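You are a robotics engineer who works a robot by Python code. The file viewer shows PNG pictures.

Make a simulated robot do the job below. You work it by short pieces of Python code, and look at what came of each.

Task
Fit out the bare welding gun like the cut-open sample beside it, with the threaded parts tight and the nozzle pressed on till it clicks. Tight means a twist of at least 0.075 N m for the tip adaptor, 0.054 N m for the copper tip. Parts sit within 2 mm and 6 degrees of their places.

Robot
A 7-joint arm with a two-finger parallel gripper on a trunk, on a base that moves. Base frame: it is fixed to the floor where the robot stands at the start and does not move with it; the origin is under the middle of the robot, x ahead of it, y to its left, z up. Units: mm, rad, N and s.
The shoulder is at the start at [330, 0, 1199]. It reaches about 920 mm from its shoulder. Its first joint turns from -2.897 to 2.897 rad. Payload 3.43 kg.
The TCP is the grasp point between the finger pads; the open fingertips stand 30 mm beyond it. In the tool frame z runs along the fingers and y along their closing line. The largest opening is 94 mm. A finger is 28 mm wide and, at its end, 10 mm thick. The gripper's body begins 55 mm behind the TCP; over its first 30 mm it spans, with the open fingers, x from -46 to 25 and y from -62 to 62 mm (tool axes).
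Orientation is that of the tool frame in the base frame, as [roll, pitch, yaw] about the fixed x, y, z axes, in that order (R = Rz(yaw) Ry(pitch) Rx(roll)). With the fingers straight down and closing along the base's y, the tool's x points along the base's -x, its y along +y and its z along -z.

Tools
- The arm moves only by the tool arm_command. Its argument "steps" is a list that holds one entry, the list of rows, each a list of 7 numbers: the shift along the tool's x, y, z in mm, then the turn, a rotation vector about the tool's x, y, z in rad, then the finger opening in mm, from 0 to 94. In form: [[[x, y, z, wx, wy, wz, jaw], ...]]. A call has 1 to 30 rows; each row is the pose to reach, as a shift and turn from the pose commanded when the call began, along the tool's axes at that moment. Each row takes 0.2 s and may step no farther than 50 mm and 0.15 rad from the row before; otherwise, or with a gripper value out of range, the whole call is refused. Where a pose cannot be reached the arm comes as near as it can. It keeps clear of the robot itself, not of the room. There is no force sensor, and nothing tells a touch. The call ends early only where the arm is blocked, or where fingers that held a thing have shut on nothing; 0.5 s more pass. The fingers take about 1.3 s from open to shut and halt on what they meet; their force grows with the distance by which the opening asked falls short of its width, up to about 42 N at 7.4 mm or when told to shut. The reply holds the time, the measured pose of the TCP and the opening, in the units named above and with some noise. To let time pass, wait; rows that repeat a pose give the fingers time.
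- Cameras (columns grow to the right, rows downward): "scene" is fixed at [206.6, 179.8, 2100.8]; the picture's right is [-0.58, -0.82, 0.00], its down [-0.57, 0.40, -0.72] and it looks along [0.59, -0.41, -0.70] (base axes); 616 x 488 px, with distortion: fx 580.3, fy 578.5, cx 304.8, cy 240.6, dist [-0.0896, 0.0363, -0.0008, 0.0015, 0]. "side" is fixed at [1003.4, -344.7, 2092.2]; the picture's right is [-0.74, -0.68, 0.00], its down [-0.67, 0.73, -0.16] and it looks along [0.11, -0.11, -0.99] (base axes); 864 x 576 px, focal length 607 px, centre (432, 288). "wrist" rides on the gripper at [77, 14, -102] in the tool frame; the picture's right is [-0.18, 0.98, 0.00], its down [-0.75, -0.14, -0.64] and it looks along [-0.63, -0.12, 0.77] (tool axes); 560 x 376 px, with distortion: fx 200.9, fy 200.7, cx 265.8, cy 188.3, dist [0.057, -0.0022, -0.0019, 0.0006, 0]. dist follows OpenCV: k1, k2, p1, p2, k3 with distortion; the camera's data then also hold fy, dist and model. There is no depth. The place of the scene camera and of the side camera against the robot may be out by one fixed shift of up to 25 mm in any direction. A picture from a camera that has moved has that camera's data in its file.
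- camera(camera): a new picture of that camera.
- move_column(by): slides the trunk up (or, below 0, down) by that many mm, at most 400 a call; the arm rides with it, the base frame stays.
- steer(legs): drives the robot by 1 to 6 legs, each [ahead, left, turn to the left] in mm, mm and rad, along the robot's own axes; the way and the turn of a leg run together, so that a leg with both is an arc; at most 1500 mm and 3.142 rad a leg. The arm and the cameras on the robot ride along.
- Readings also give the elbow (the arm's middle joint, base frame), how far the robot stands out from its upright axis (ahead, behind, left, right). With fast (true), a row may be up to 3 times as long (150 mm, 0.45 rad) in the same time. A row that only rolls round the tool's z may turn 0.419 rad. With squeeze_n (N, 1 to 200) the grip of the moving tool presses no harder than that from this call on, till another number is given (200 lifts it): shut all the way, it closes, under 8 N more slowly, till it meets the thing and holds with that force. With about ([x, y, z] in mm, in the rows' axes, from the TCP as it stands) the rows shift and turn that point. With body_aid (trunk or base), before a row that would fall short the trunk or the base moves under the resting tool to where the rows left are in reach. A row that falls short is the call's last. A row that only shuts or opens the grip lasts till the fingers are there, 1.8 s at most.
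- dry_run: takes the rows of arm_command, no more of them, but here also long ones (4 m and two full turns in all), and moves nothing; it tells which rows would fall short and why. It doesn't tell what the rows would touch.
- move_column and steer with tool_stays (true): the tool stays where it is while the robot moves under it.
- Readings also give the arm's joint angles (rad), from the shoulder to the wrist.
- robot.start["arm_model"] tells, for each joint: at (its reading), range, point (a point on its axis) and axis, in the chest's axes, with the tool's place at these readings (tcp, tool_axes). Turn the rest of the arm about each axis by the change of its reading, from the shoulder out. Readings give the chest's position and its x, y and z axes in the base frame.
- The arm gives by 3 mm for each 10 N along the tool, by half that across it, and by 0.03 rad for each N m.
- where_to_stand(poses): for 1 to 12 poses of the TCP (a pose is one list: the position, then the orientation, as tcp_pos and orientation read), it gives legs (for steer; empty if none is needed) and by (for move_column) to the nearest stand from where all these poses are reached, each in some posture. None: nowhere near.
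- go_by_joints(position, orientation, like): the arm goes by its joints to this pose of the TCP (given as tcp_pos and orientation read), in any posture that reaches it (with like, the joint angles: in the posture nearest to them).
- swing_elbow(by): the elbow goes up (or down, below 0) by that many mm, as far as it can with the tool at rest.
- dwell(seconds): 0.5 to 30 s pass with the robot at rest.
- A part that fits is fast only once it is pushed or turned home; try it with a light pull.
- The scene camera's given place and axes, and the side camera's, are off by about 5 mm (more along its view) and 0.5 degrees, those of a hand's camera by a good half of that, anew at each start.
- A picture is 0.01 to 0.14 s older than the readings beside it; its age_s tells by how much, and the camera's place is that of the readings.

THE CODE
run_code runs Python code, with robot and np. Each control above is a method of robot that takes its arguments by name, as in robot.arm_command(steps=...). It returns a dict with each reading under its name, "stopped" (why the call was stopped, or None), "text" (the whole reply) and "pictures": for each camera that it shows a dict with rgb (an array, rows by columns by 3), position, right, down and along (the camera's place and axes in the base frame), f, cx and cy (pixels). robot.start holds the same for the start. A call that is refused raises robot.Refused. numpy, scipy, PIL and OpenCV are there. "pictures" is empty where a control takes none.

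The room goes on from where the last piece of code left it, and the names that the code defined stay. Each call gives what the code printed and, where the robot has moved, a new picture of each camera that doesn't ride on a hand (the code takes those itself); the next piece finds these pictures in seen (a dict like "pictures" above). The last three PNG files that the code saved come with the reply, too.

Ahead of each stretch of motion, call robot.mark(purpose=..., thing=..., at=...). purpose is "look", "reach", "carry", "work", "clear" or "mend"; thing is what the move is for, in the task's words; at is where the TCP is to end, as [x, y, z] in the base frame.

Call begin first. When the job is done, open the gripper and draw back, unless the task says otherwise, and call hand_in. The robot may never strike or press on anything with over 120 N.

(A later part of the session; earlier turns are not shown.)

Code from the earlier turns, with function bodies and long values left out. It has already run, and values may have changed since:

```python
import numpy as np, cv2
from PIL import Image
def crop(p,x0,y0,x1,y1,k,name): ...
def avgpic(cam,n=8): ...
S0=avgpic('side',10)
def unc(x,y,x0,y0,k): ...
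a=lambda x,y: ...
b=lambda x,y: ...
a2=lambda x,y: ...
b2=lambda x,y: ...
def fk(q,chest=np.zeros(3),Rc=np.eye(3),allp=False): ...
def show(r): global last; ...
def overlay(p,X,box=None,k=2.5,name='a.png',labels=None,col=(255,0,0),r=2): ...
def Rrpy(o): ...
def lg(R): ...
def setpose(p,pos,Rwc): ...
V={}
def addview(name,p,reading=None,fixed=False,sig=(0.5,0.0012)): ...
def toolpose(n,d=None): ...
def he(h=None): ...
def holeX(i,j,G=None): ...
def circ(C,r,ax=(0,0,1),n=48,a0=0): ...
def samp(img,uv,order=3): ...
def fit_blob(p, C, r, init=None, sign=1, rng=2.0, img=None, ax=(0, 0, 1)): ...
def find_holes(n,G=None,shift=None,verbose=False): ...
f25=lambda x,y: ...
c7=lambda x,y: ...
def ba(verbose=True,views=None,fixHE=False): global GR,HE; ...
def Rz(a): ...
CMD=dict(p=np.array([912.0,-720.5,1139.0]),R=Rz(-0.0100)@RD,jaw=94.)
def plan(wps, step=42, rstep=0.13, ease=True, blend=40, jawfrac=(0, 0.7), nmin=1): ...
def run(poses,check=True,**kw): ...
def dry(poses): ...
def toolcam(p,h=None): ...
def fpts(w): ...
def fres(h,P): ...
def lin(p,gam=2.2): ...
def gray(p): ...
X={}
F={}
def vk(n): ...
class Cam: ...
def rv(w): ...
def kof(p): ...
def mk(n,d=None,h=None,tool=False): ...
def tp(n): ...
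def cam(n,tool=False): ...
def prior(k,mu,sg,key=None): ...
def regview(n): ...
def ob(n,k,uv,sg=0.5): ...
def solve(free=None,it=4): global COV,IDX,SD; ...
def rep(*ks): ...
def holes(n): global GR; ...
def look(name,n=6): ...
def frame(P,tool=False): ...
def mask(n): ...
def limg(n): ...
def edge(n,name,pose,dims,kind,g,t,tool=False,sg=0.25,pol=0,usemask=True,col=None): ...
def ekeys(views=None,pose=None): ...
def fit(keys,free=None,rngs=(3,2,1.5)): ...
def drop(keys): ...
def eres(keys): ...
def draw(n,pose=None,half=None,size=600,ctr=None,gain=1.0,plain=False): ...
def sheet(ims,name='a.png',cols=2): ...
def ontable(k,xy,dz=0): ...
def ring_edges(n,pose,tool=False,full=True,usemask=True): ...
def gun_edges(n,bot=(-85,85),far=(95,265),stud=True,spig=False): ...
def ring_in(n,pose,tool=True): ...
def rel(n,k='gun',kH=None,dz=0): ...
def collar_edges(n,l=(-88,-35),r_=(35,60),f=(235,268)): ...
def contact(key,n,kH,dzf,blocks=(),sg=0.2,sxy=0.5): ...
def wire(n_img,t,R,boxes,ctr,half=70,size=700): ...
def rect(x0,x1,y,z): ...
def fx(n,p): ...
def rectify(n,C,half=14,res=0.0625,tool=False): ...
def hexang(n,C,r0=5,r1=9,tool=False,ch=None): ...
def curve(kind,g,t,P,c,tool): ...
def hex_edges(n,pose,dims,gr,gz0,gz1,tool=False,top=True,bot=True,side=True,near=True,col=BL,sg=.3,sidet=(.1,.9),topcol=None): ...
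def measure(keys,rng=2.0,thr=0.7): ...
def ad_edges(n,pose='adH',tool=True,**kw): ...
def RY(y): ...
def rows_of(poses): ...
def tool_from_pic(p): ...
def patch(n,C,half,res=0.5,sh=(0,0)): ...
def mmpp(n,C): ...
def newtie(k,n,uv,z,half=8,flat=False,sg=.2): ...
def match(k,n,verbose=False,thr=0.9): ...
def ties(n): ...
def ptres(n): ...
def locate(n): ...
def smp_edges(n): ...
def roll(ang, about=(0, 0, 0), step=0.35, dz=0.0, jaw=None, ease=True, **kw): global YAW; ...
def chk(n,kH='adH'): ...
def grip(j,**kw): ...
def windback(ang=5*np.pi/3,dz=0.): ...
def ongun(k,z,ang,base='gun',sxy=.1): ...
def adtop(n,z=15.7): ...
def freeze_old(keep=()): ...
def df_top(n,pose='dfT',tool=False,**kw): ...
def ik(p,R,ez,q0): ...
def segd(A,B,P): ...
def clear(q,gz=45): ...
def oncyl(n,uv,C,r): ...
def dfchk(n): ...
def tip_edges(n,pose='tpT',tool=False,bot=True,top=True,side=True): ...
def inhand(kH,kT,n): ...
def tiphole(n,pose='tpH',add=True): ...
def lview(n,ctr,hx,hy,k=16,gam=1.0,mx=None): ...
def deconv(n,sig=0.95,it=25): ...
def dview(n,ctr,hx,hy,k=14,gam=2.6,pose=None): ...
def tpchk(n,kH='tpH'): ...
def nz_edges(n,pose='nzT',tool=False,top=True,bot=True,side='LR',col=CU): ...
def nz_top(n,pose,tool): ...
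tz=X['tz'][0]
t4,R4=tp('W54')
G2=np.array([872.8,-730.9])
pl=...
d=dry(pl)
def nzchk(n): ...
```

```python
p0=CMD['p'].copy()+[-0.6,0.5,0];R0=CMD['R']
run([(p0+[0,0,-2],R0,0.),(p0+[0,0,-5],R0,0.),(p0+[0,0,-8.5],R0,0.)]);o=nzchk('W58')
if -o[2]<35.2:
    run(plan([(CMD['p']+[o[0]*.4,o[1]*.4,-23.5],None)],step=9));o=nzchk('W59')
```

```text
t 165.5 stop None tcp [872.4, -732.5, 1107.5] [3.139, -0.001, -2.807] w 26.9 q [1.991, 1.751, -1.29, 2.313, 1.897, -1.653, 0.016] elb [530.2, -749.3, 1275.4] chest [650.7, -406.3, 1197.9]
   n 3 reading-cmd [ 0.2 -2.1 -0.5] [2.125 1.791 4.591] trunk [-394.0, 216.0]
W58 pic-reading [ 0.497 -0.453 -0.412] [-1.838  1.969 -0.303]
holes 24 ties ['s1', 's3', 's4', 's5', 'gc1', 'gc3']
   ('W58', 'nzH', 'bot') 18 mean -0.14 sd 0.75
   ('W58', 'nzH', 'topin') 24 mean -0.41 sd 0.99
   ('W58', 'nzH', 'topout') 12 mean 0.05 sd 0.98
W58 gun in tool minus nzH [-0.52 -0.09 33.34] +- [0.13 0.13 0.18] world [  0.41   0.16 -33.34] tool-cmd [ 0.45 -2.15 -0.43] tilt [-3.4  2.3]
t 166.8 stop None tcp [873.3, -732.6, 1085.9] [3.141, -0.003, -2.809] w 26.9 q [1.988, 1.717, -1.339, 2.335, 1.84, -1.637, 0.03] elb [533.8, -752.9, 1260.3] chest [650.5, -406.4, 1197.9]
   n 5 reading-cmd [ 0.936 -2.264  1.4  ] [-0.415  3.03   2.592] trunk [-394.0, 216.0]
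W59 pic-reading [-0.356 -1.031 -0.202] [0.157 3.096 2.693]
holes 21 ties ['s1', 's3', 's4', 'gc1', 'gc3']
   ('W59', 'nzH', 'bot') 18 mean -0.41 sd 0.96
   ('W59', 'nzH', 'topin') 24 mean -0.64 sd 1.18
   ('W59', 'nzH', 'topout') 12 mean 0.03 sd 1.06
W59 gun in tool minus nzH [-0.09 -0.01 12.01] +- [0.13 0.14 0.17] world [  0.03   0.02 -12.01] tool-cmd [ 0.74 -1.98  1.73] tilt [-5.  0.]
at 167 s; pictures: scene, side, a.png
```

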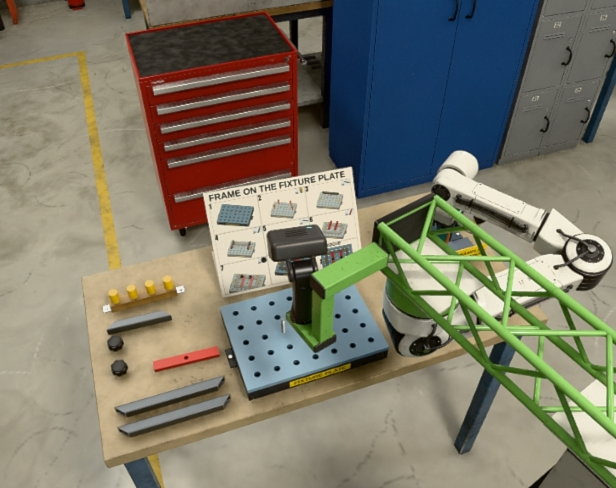

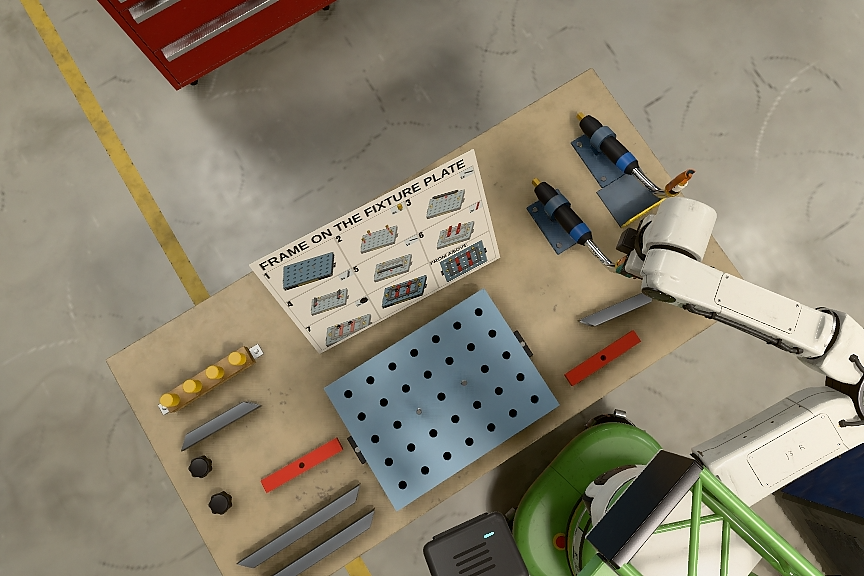

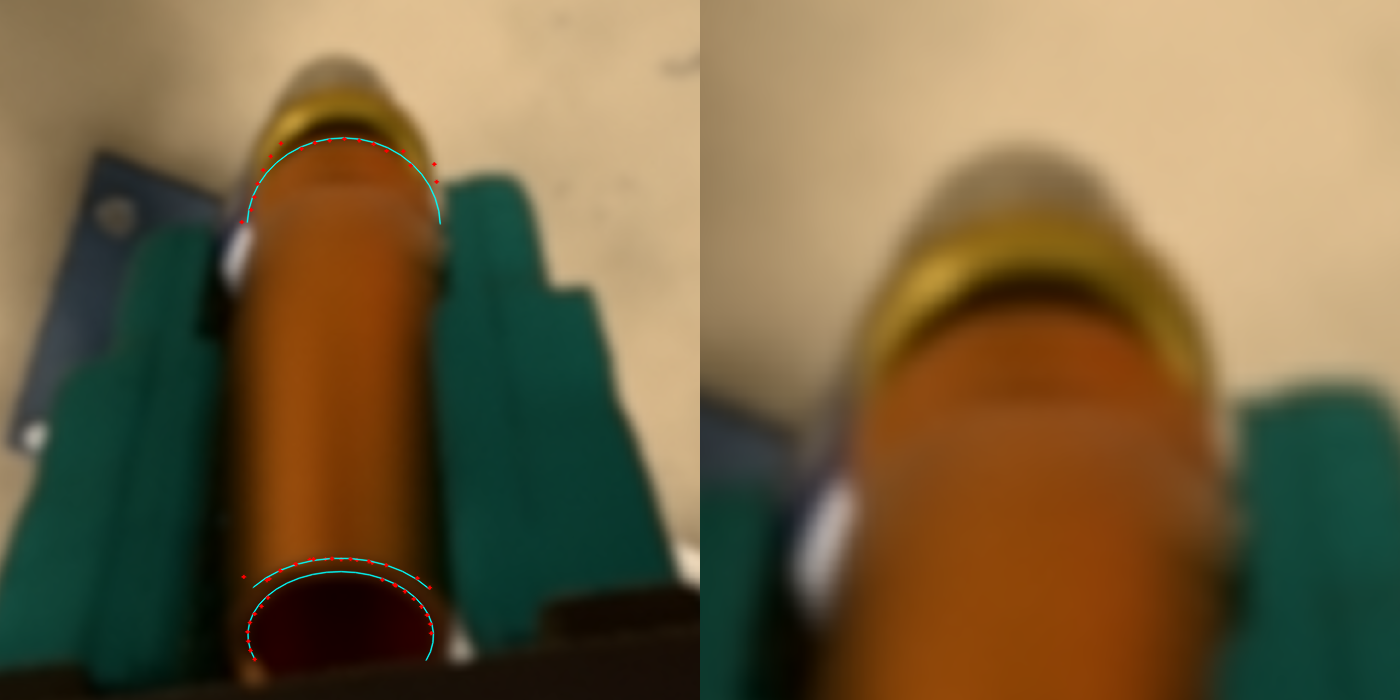

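```python
robot.mark(purpose='work',thing='nozzle',at=[873,-732,1074])
p0=CMD['p'].copy();R0=CMD['R']
run([(p0+[0,0,-3*k],R0,0.) for k in(1,2,3)]);o=nzchk('W60')
```

```text
t 167.7 stop None tcp [872.7, -732.6, 1079.9] [-3.14, -0.001, -2.807] w 26.9 q [1.991, 1.717, -1.358, 2.342, 1.82, -1.62, 0.028] elb [530.5, -755.8, 1261.3] chest [650.4, -406.2, 1198.3]
   n 3 reading-cmd [ 0.336 -2.264  4.4  ] [-1.832  0.426  4.593] trunk [-394.0, 216.0]
W60 pic-reading [ 0.117 -0.681  1.053] [0.405 0.985 1.547]
holes 21 ties ['s3', 's4', 'gc1', 'gc3']
   ('W60', 'nzH', 'bot') 18 mean -0.32 sd 1.08
   ('W60', 'nzH', 'topin') 24 mean -0.68 sd 1.18
   ('W60', 'nzH', 'topout') 12 mean 0.02 sd 1.02
W60 gun in tool minus nzH [0.38 0.26 6.16] +- [0.14 0.15 0.2 ] world [-0.44  0.1  -6.16] tool-cmd [ 1.   -1.91  4.88] tilt [-0.5 -2.9]
at 168 s; pictures: scene, side, a.png
```

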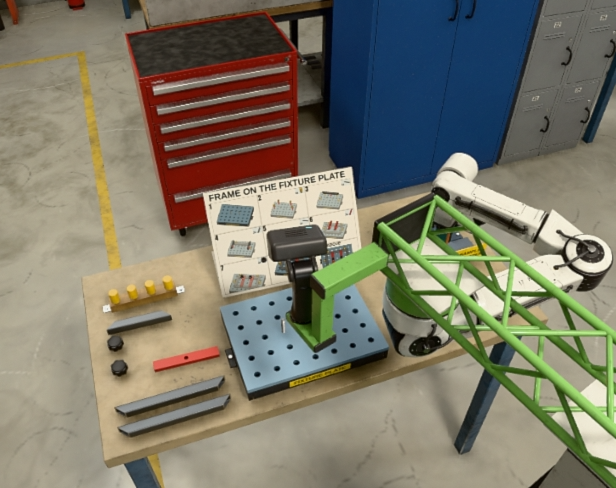

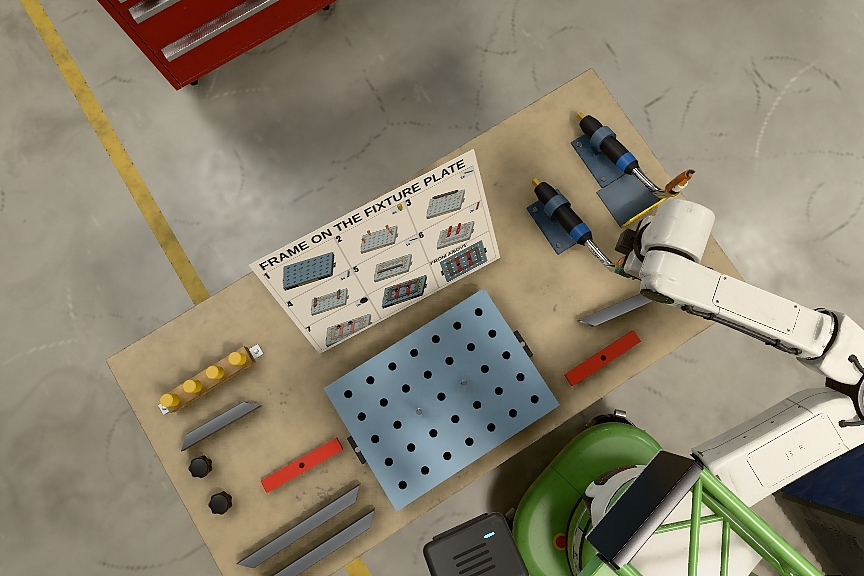

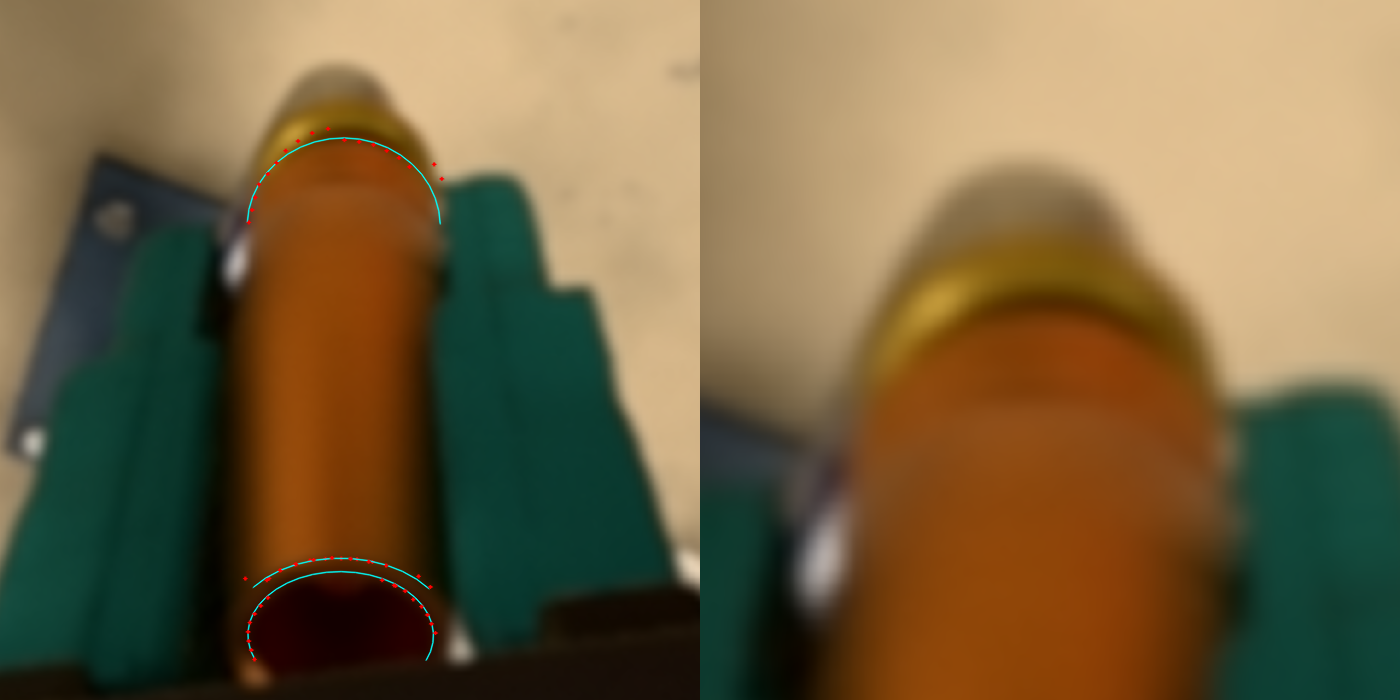

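```python
p0=CMD['p'].copy()
run([(p0+[0,0,-2.75*k],R0,0.) for k in(1,2,3,4)]);o=nzchk('W61')
```

```text
t 168.7 stop None tcp [873.1, -732.4, 1074.4] [-3.14, -0.001, -2.807] w 26.9 q [1.991, 1.705, -1.374, 2.346, 1.805, -1.616, 0.03] elb [531.1, -752.2, 1255.7] chest [650.5, -406.2, 1198.8]
   n 4 reading-cmd [ 0.736 -2.064  9.9  ] [-1.832  0.426  4.593] trunk [-394.0, 216.0]
W61 pic-reading [ 0.318 -0.974  0.023] [-1.397  1.123  0.163]
holes 21 ties ['s3', 's4', 'gc1', 'gc3']
   ('W61', 'nzH', 'bot') 18 mean -0.69 sd 1.29
   ('W61', 'nzH', 'topin') 24 mean -0.56 sd 1.17
   ('W61', 'nzH', 'topout') 12 mean 0.13 sd 1.02
W61 gun in tool minus nzH [0.29 0.21 0.13] +- [0.13 0.14 0.19] world [-0.34  0.1  -0.12] tool-cmd [ 0.93 -1.95  9.85] tilt [-1.2 -2.1]
at 169 s; pictures: scene, side, a.png
```

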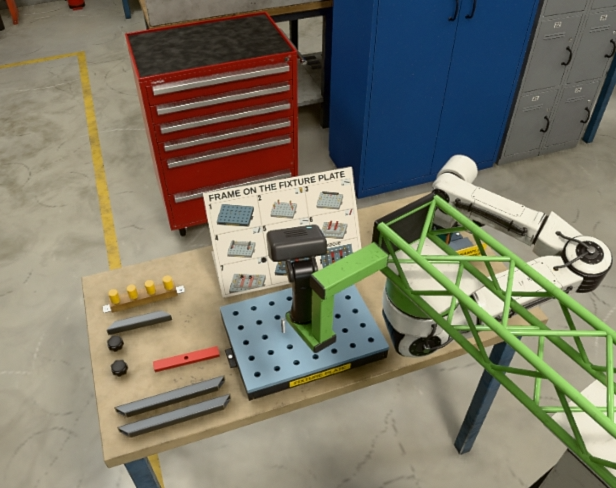

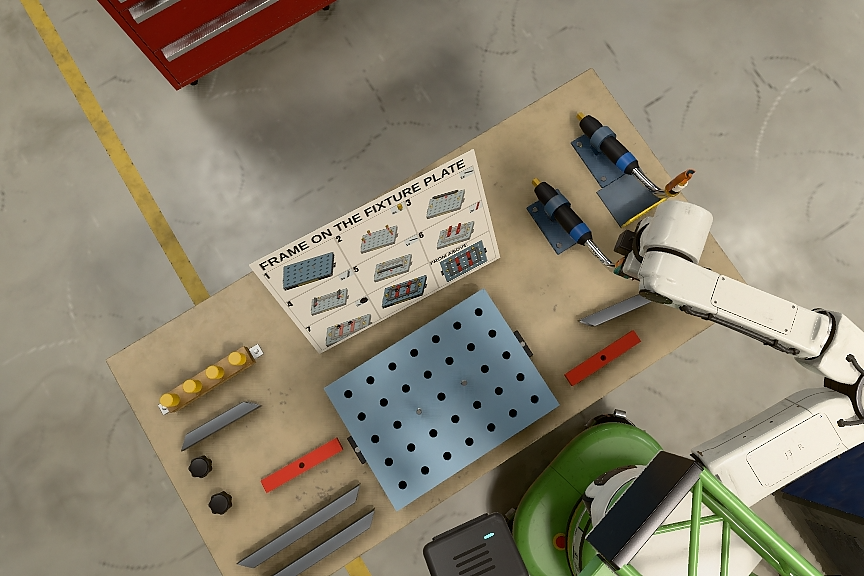

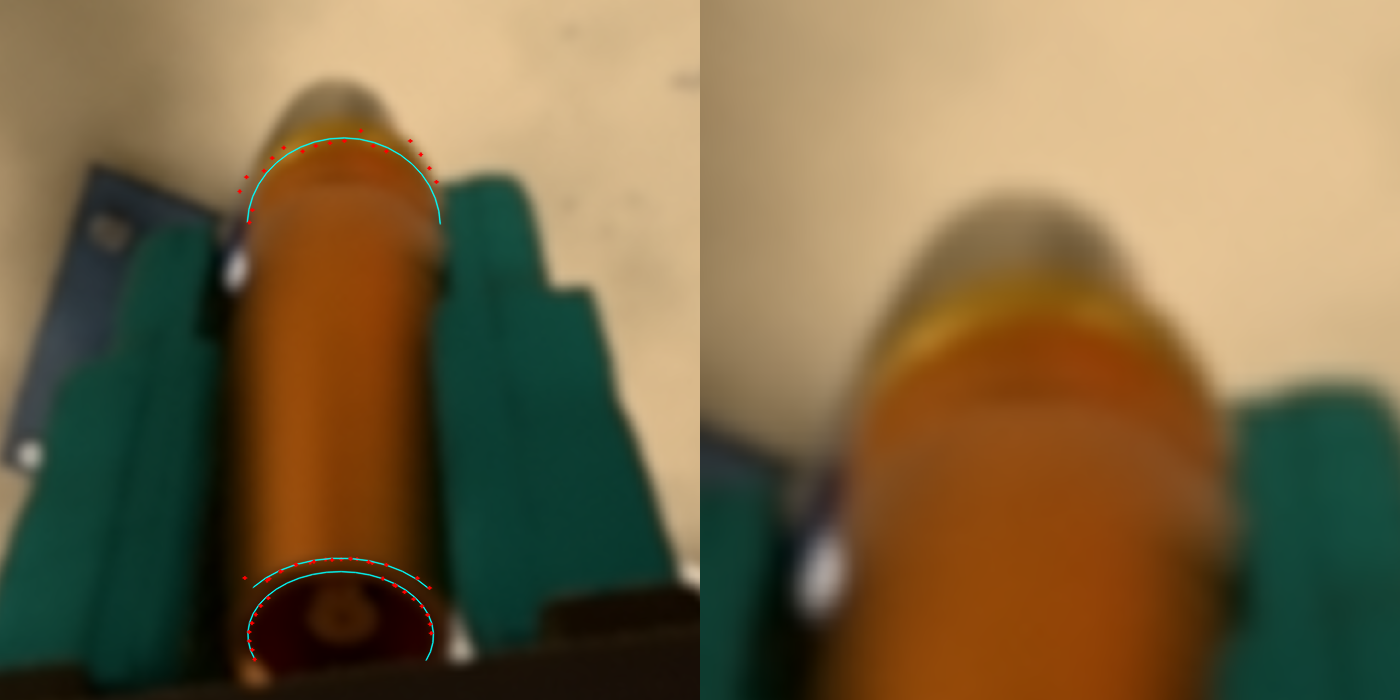

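```python
p0=CMD['p'].copy()
run([(p0+[0,0,z_],R0,0.) for z_ in(5,9.5,12.5)]);o=nzchk('W62')
```

```text
t 169.5 stop None tcp [873.1, -732.4, 1074.4] [3.141, -0.001, -2.807] w 26.9 q [1.991, 1.707, -1.368, 2.347, 1.808, -1.62, 0.03] elb [531.0, -754.9, 1254.6] chest [650.8, -406.6, 1198.0]
   n 3 reading-cmd [ 0.736 -2.064 -2.6  ] [0.234 1.139 4.592] trunk [-394.0, 216.0]
W62 pic-reading [ 0.355 -1.017  0.081] [-2.952  1.017  0.231]
holes 21 ties ['s3', 's4', 'gc1', 'gc3']
   ('W62', 'nzH', 'bot') 18 mean -0.67 sd 1.34
   ('W62', 'nzH', 'topin') 24 mean -0.51 sd 1.19
   ('W62', 'nzH', 'topout') 12 mean -0.15 sd 0.80
W62 gun in tool minus nzH [0.3  0.23 0.05] +- [0.13 0.14 0.19] world [-0.36  0.12 -0.05] tool-cmd [ 0.98 -1.99 -2.73] tilt [-1.9 -1.6]
at 170 s; pictures: scene, side, a.png
```

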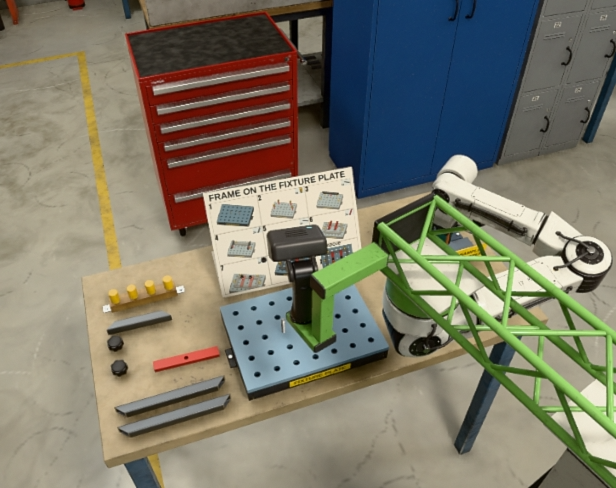

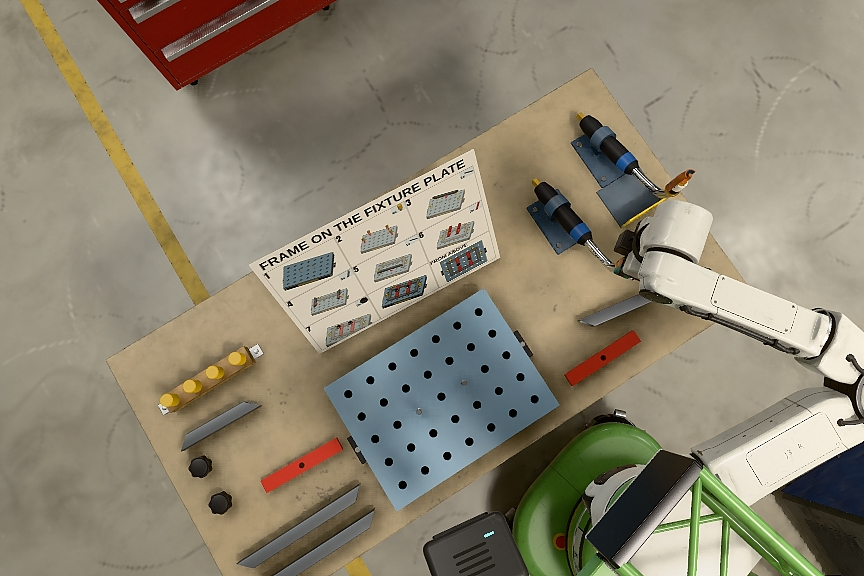

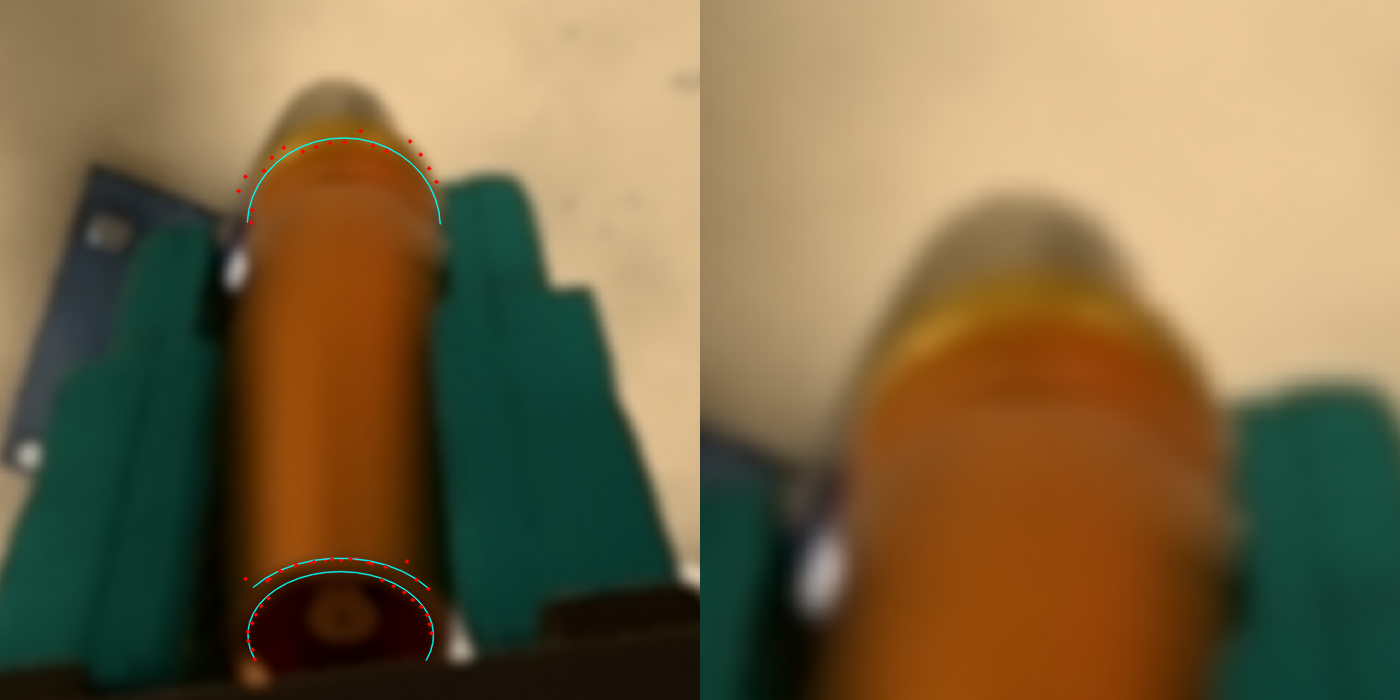

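```python
robot.mark(purpose='clear',thing='nozzle',at=[885,-660,1200])
grip(42,squeeze_n=200)
pl=plan([(CMD['p']+[0,0,95],None),([885,-660,1200],None,94)],step=35,blend=35);d=dry(pl)
run(pl);locate('W63')
S9=avgpic('side',8);V['S9']=dict(V['S0']);V['S9']['pic']=S9
for k in('lin','g','mask'): V['S9'].pop(k,None)
X[vk('S9')]=X[vk('S0')].copy()
for k,b_ in(('nzG','gun'),('nzS','smp')):
    X[k]=np.r_[X[b_][:3],0,0];prior(k,X[k],[.2,.2,5,30,30] if k=='nzG' else [.1,.1,5,1,1])
for n in('W63','S9'): nz_edges(n,'nzG',top=False,bot=False);edge(n,'far','nzG','nzD','arc',lambda D:(D[2],D[3]),(100,260),col=(-1,0,1),sg=.35)
edge('W63','far','nzS','nzD','arc',lambda D:(D[2],D[3]),(160,260),col=(-1,0,1),sg=.35)
fit(ekeys(['W63','S9']),free=['nzG','nzS'],rngs=(2,1.5));print('ours',X['nzG']-np.r_[X['gun'][:3],0,0],SD['nzG'],'sample',X['nzS']-np.r_[X['smp'][:3],0,0])
crop(V['W63']['pic'],0,0,560,376,2.5,'a.png');sheet([draw('W63','nzG'),draw('S9','nzG'),draw('W63','nzG',plain=True),draw('S9',ctr=(655,225),half=65,plain=True)],'b.png')
df_=np.abs(S9['rgbf']-S0['rgbf']).max(2);Image.fromarray(np.clip(df_*3,0,255).astype(np.uint8)).save('c.png')
```

```text
t 170.3 stop None tcp [873.2, -731.9, 1076.9] [-3.141, -0.002, -2.814] w 41.8 q [1.993, 1.709, -1.363, 2.347, 1.813, -1.621, 0.037] elb [530.8, -754.2, 1255.3] chest [650.5, -406.1, 1197.7]
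   n 1 reading-cmd [ 0.836 -1.564 -0.1  ] [-1.207  1.701 -2.407] trunk [-394.0, 216.0]
dry: every row is in reach
t 172.1 stop None tcp [885.5, -662.7, 1200.7] [-3.138, -0.001, -2.812] w 93.8 q [1.939, 1.939, -1.04, 2.314, 2.196, -1.677, 0.173] elb [552.8, -734.3, 1347.3] chest [650.4, -407.1, 1197.3]
   n 7 reading-cmd [ 0.5 -2.7  0.7] [-3.723 -0.217 -0.406] trunk [-394.0, 216.0]
W63 pic-reading [ 0.054  0.708 -0.899] [-1.376  3.094 -1.565]
holes 23 ties ['s3', 's4', 's5', 'tab bolt', 'gc1', 'gc3']
ours [  0.066   0.026   0.288  11.122 -13.7  ] [0.171 0.174 1.273 7.14  7.117] sample [0. 0. 0. 0. 0.]
at 172 s; pictures: scene, side, a.png, b.png, c.png
```

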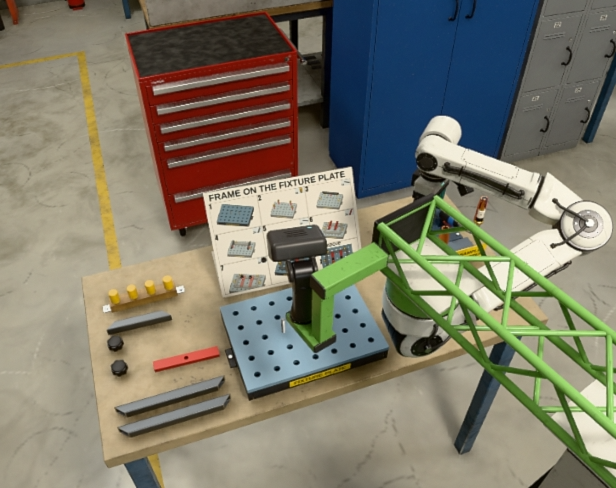

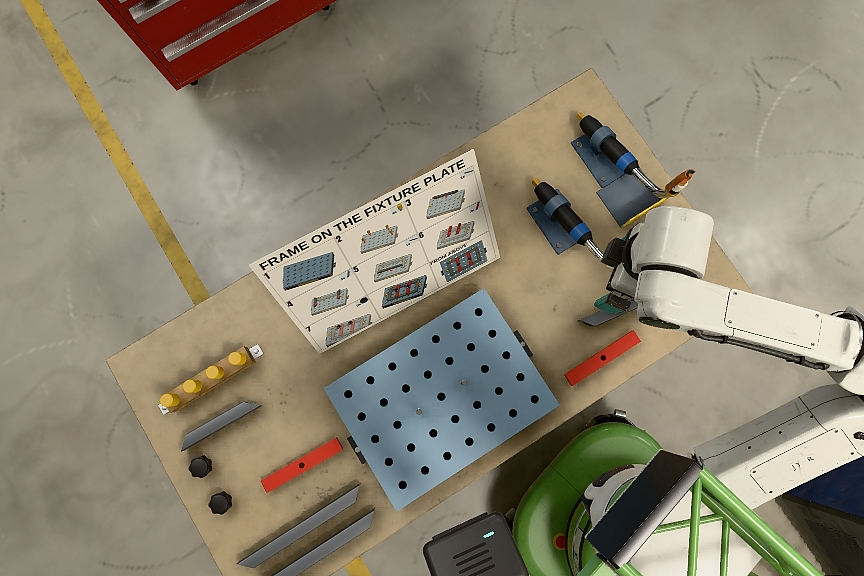

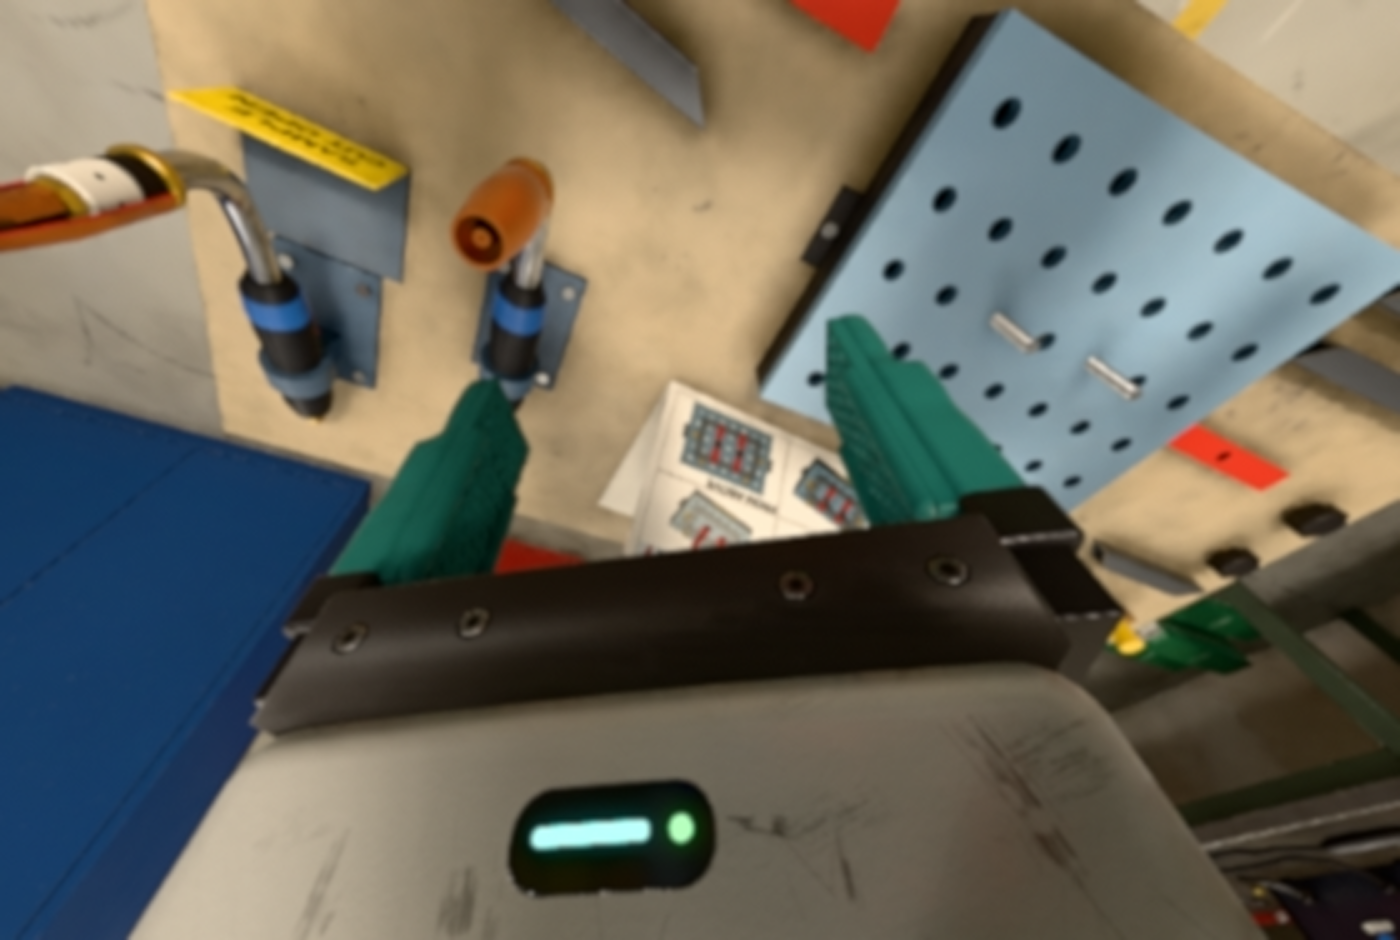

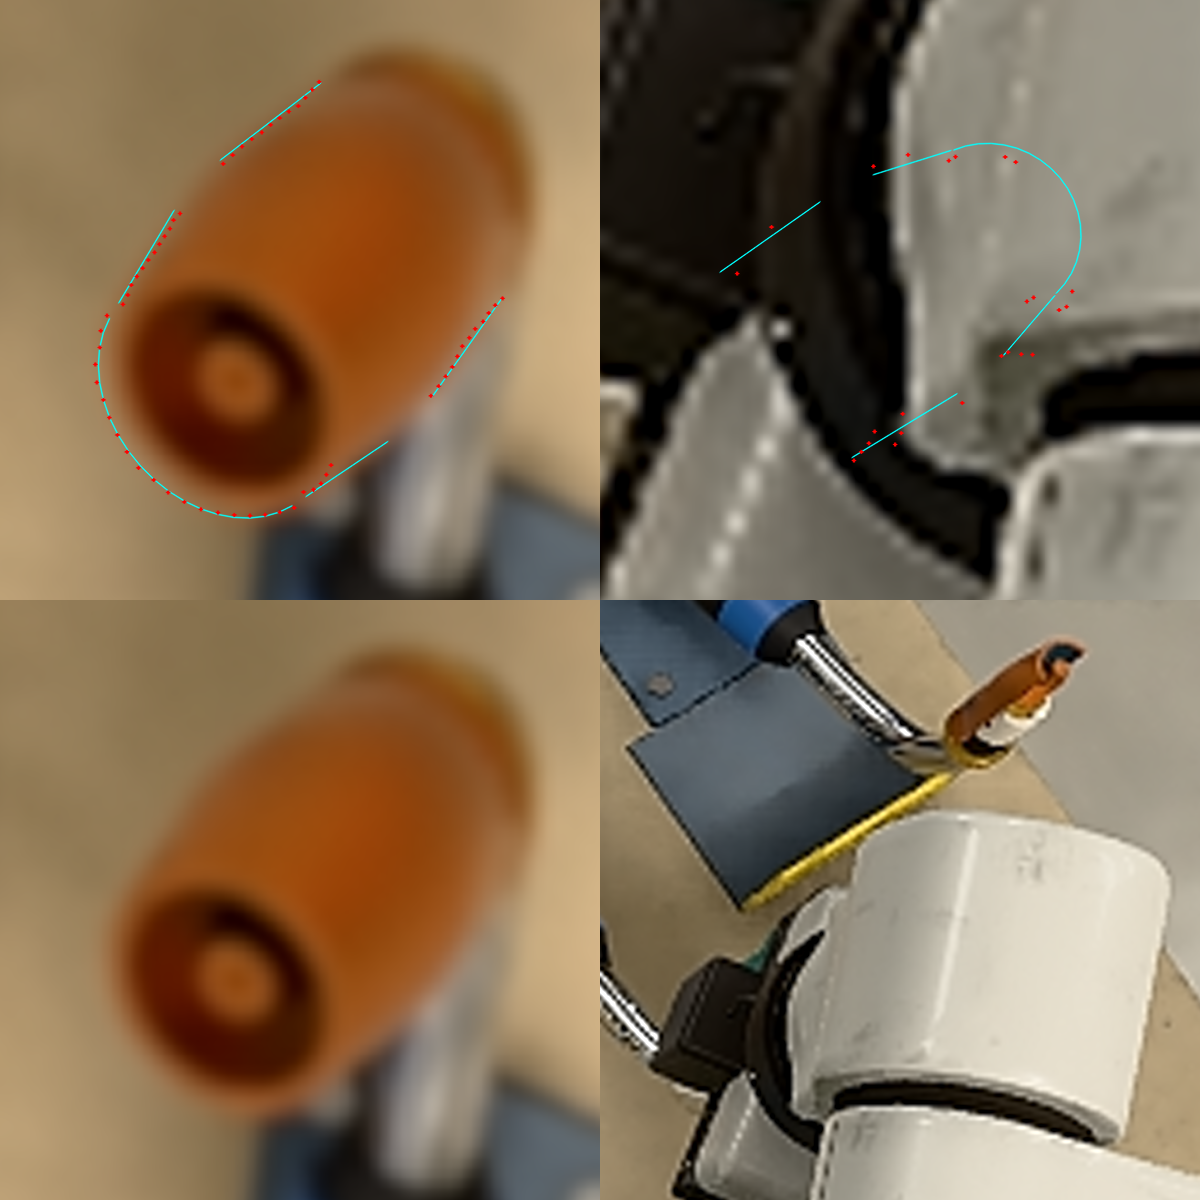

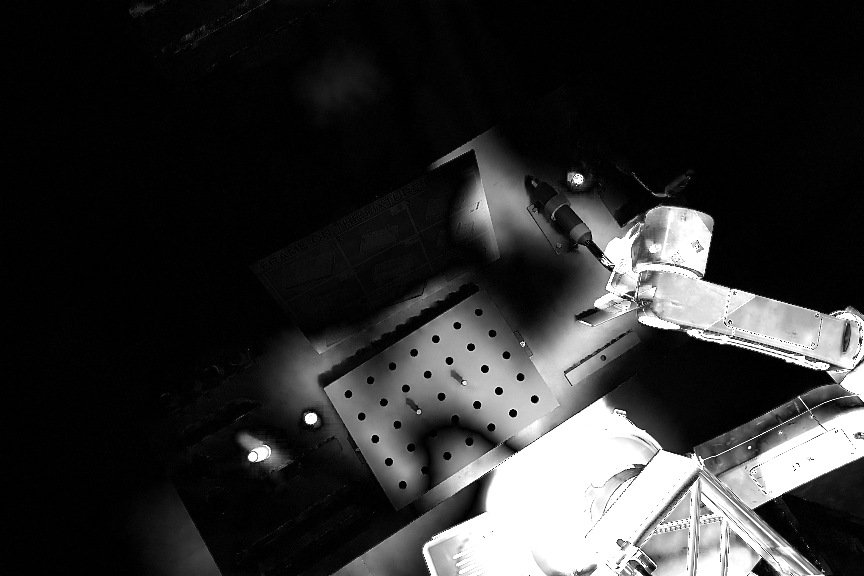

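```python
drop(ekeys(['S9']));edge('W63','in','nzG','nzD','arc',lambda D:(D[4],D[3]),(-80,80),col=(1,.5,0),sg=.3)
X['nzG']=np.r_[X['gun'][:3],0,0];prior('nzG',X['nzG'],[.3,.3,5,3,3]);fit(ekeys(['W63'],'nzG'),free=['nzG'],rngs=(2,1.5));eres(ekeys(['W63'],'nzG'))
print('nozzle vs collar',X['nzG']-np.r_[X['gun'][:3],0,0],SD['nzG'],'top',X['nzG'][2]-X['gun'][2]+X['nzD'][3],'sample top',X['smpD'][7])
```

```text
('W63', 'nzG', 'L1') 12 mean 0.27 sd 0.18
   ('W63', 'nzG', 'L2') 12 mean 0.20 sd 0.21
   ('W63', 'nzG', 'R1') 12 mean 0.39 sd 0.35
   ('W63', 'nzG', 'R2') 4 mean 0.68 sd 0.40
   ('W63', 'nzG', 'far') 20 mean -0.66 sd 0.30
   ('W63', 'nzG', 'in') 20 mean -0.38 sd 0.18
nozzle vs collar [-0.046  0.14   1.761 -1.785  1.433] [0.217 0.219 0.787 2.531 2.498] top 78.97826856049781 sample top 77.14387410584946
at 172 s; pictures: none, as the robot has not moved
```

```python
ims=[]
for n,b_,arc_,arct in(('W61','gun',(-110,110),(0,352)),('W62','gun',(-110,110),(0,352)),('W63','gun',(0,352),(0,352)),('W56','smp',(150,290),(0,352))):
    drop(ekeys([n]));k1,k2='m@'+n,'t@'+n
    X[k1]=np.r_[X[b_][:3]+[0,0,77.2],0,0];X[k2]=np.r_[X[b_][:3]+[0,0,74.7],0,0];X[k1+'D']=np.array([8.33,3.26,9.95]);prior(k1+'D',X[k1+'D'],[.3 if n=='W63' else .03,.3,.1])
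    prior(k1,X[k1],[1,1,5,.1,.1]);F[('co',n)]=([k1,k2],lambda A,B:np.r_[(A[:2]-B[:2])/.01,B[3:]/.1,(B[2]-X['gun'][2]-74.7)/.05],False)
    if b_=='gun': edge(n,'in',k1,k1+'D','arc',lambda D:(D[0],0),arc_,col=(1,.7,0))
    if n in('W63','W56'): edge(n,'out',k1,k1+'D','arc',lambda D:(D[2],0),(110,250) if n=='W63' else arc_,col=(0,0,1) if n=='W63' else (-1,0,0),sg=.4)
    edge(n,'tip',k2,k1+'D','arc',lambda D:(D[1],0),arct,col=(-1,-.5,0))
    fit(ekeys([n]),free=[k1,k2,k1+'D'],rngs=(2.5,1.5));print(n,'recess',(X[k1][2]-X[k2][2]).round(2),'+-',SD[k1][2].round(2),'tip xy off',(X[k2][:2]-X[b_][:2]).round(2),X[k1+'D'].round(2));ims.append(draw(n))
sheet(ims)
```

```text
W61 recess 2.84 +- 0.18 tip xy off [0.21 0.12] [8.32 3.07 9.95]
W62 recess 3.02 +- 0.18 tip xy off [0.19 0.04] [8.32 3.08 9.95]
W63 recess 3.06 +- 0.41 tip xy off [-0.18  0.11] [8.41 3.02 9.92]
W56 recess 3.59 +- 0.26 tip xy off [-0.1  0.6] [ 8.33  3.04 10.01]
at 172 s; pictures: a.png
```

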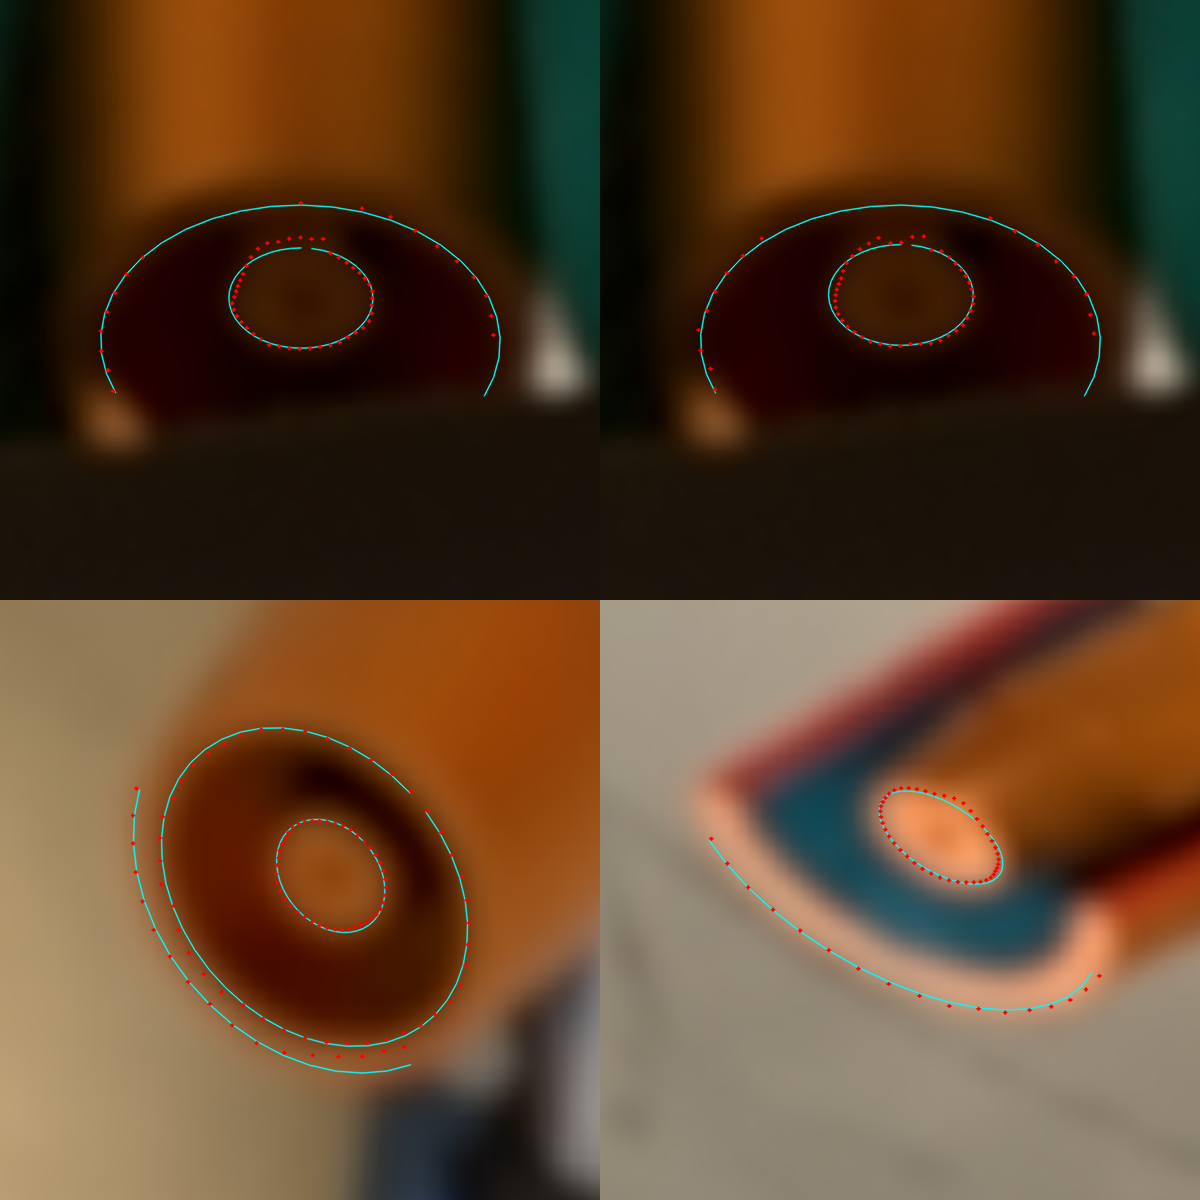

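Request:
hand_in()

```text
Handed in.
```

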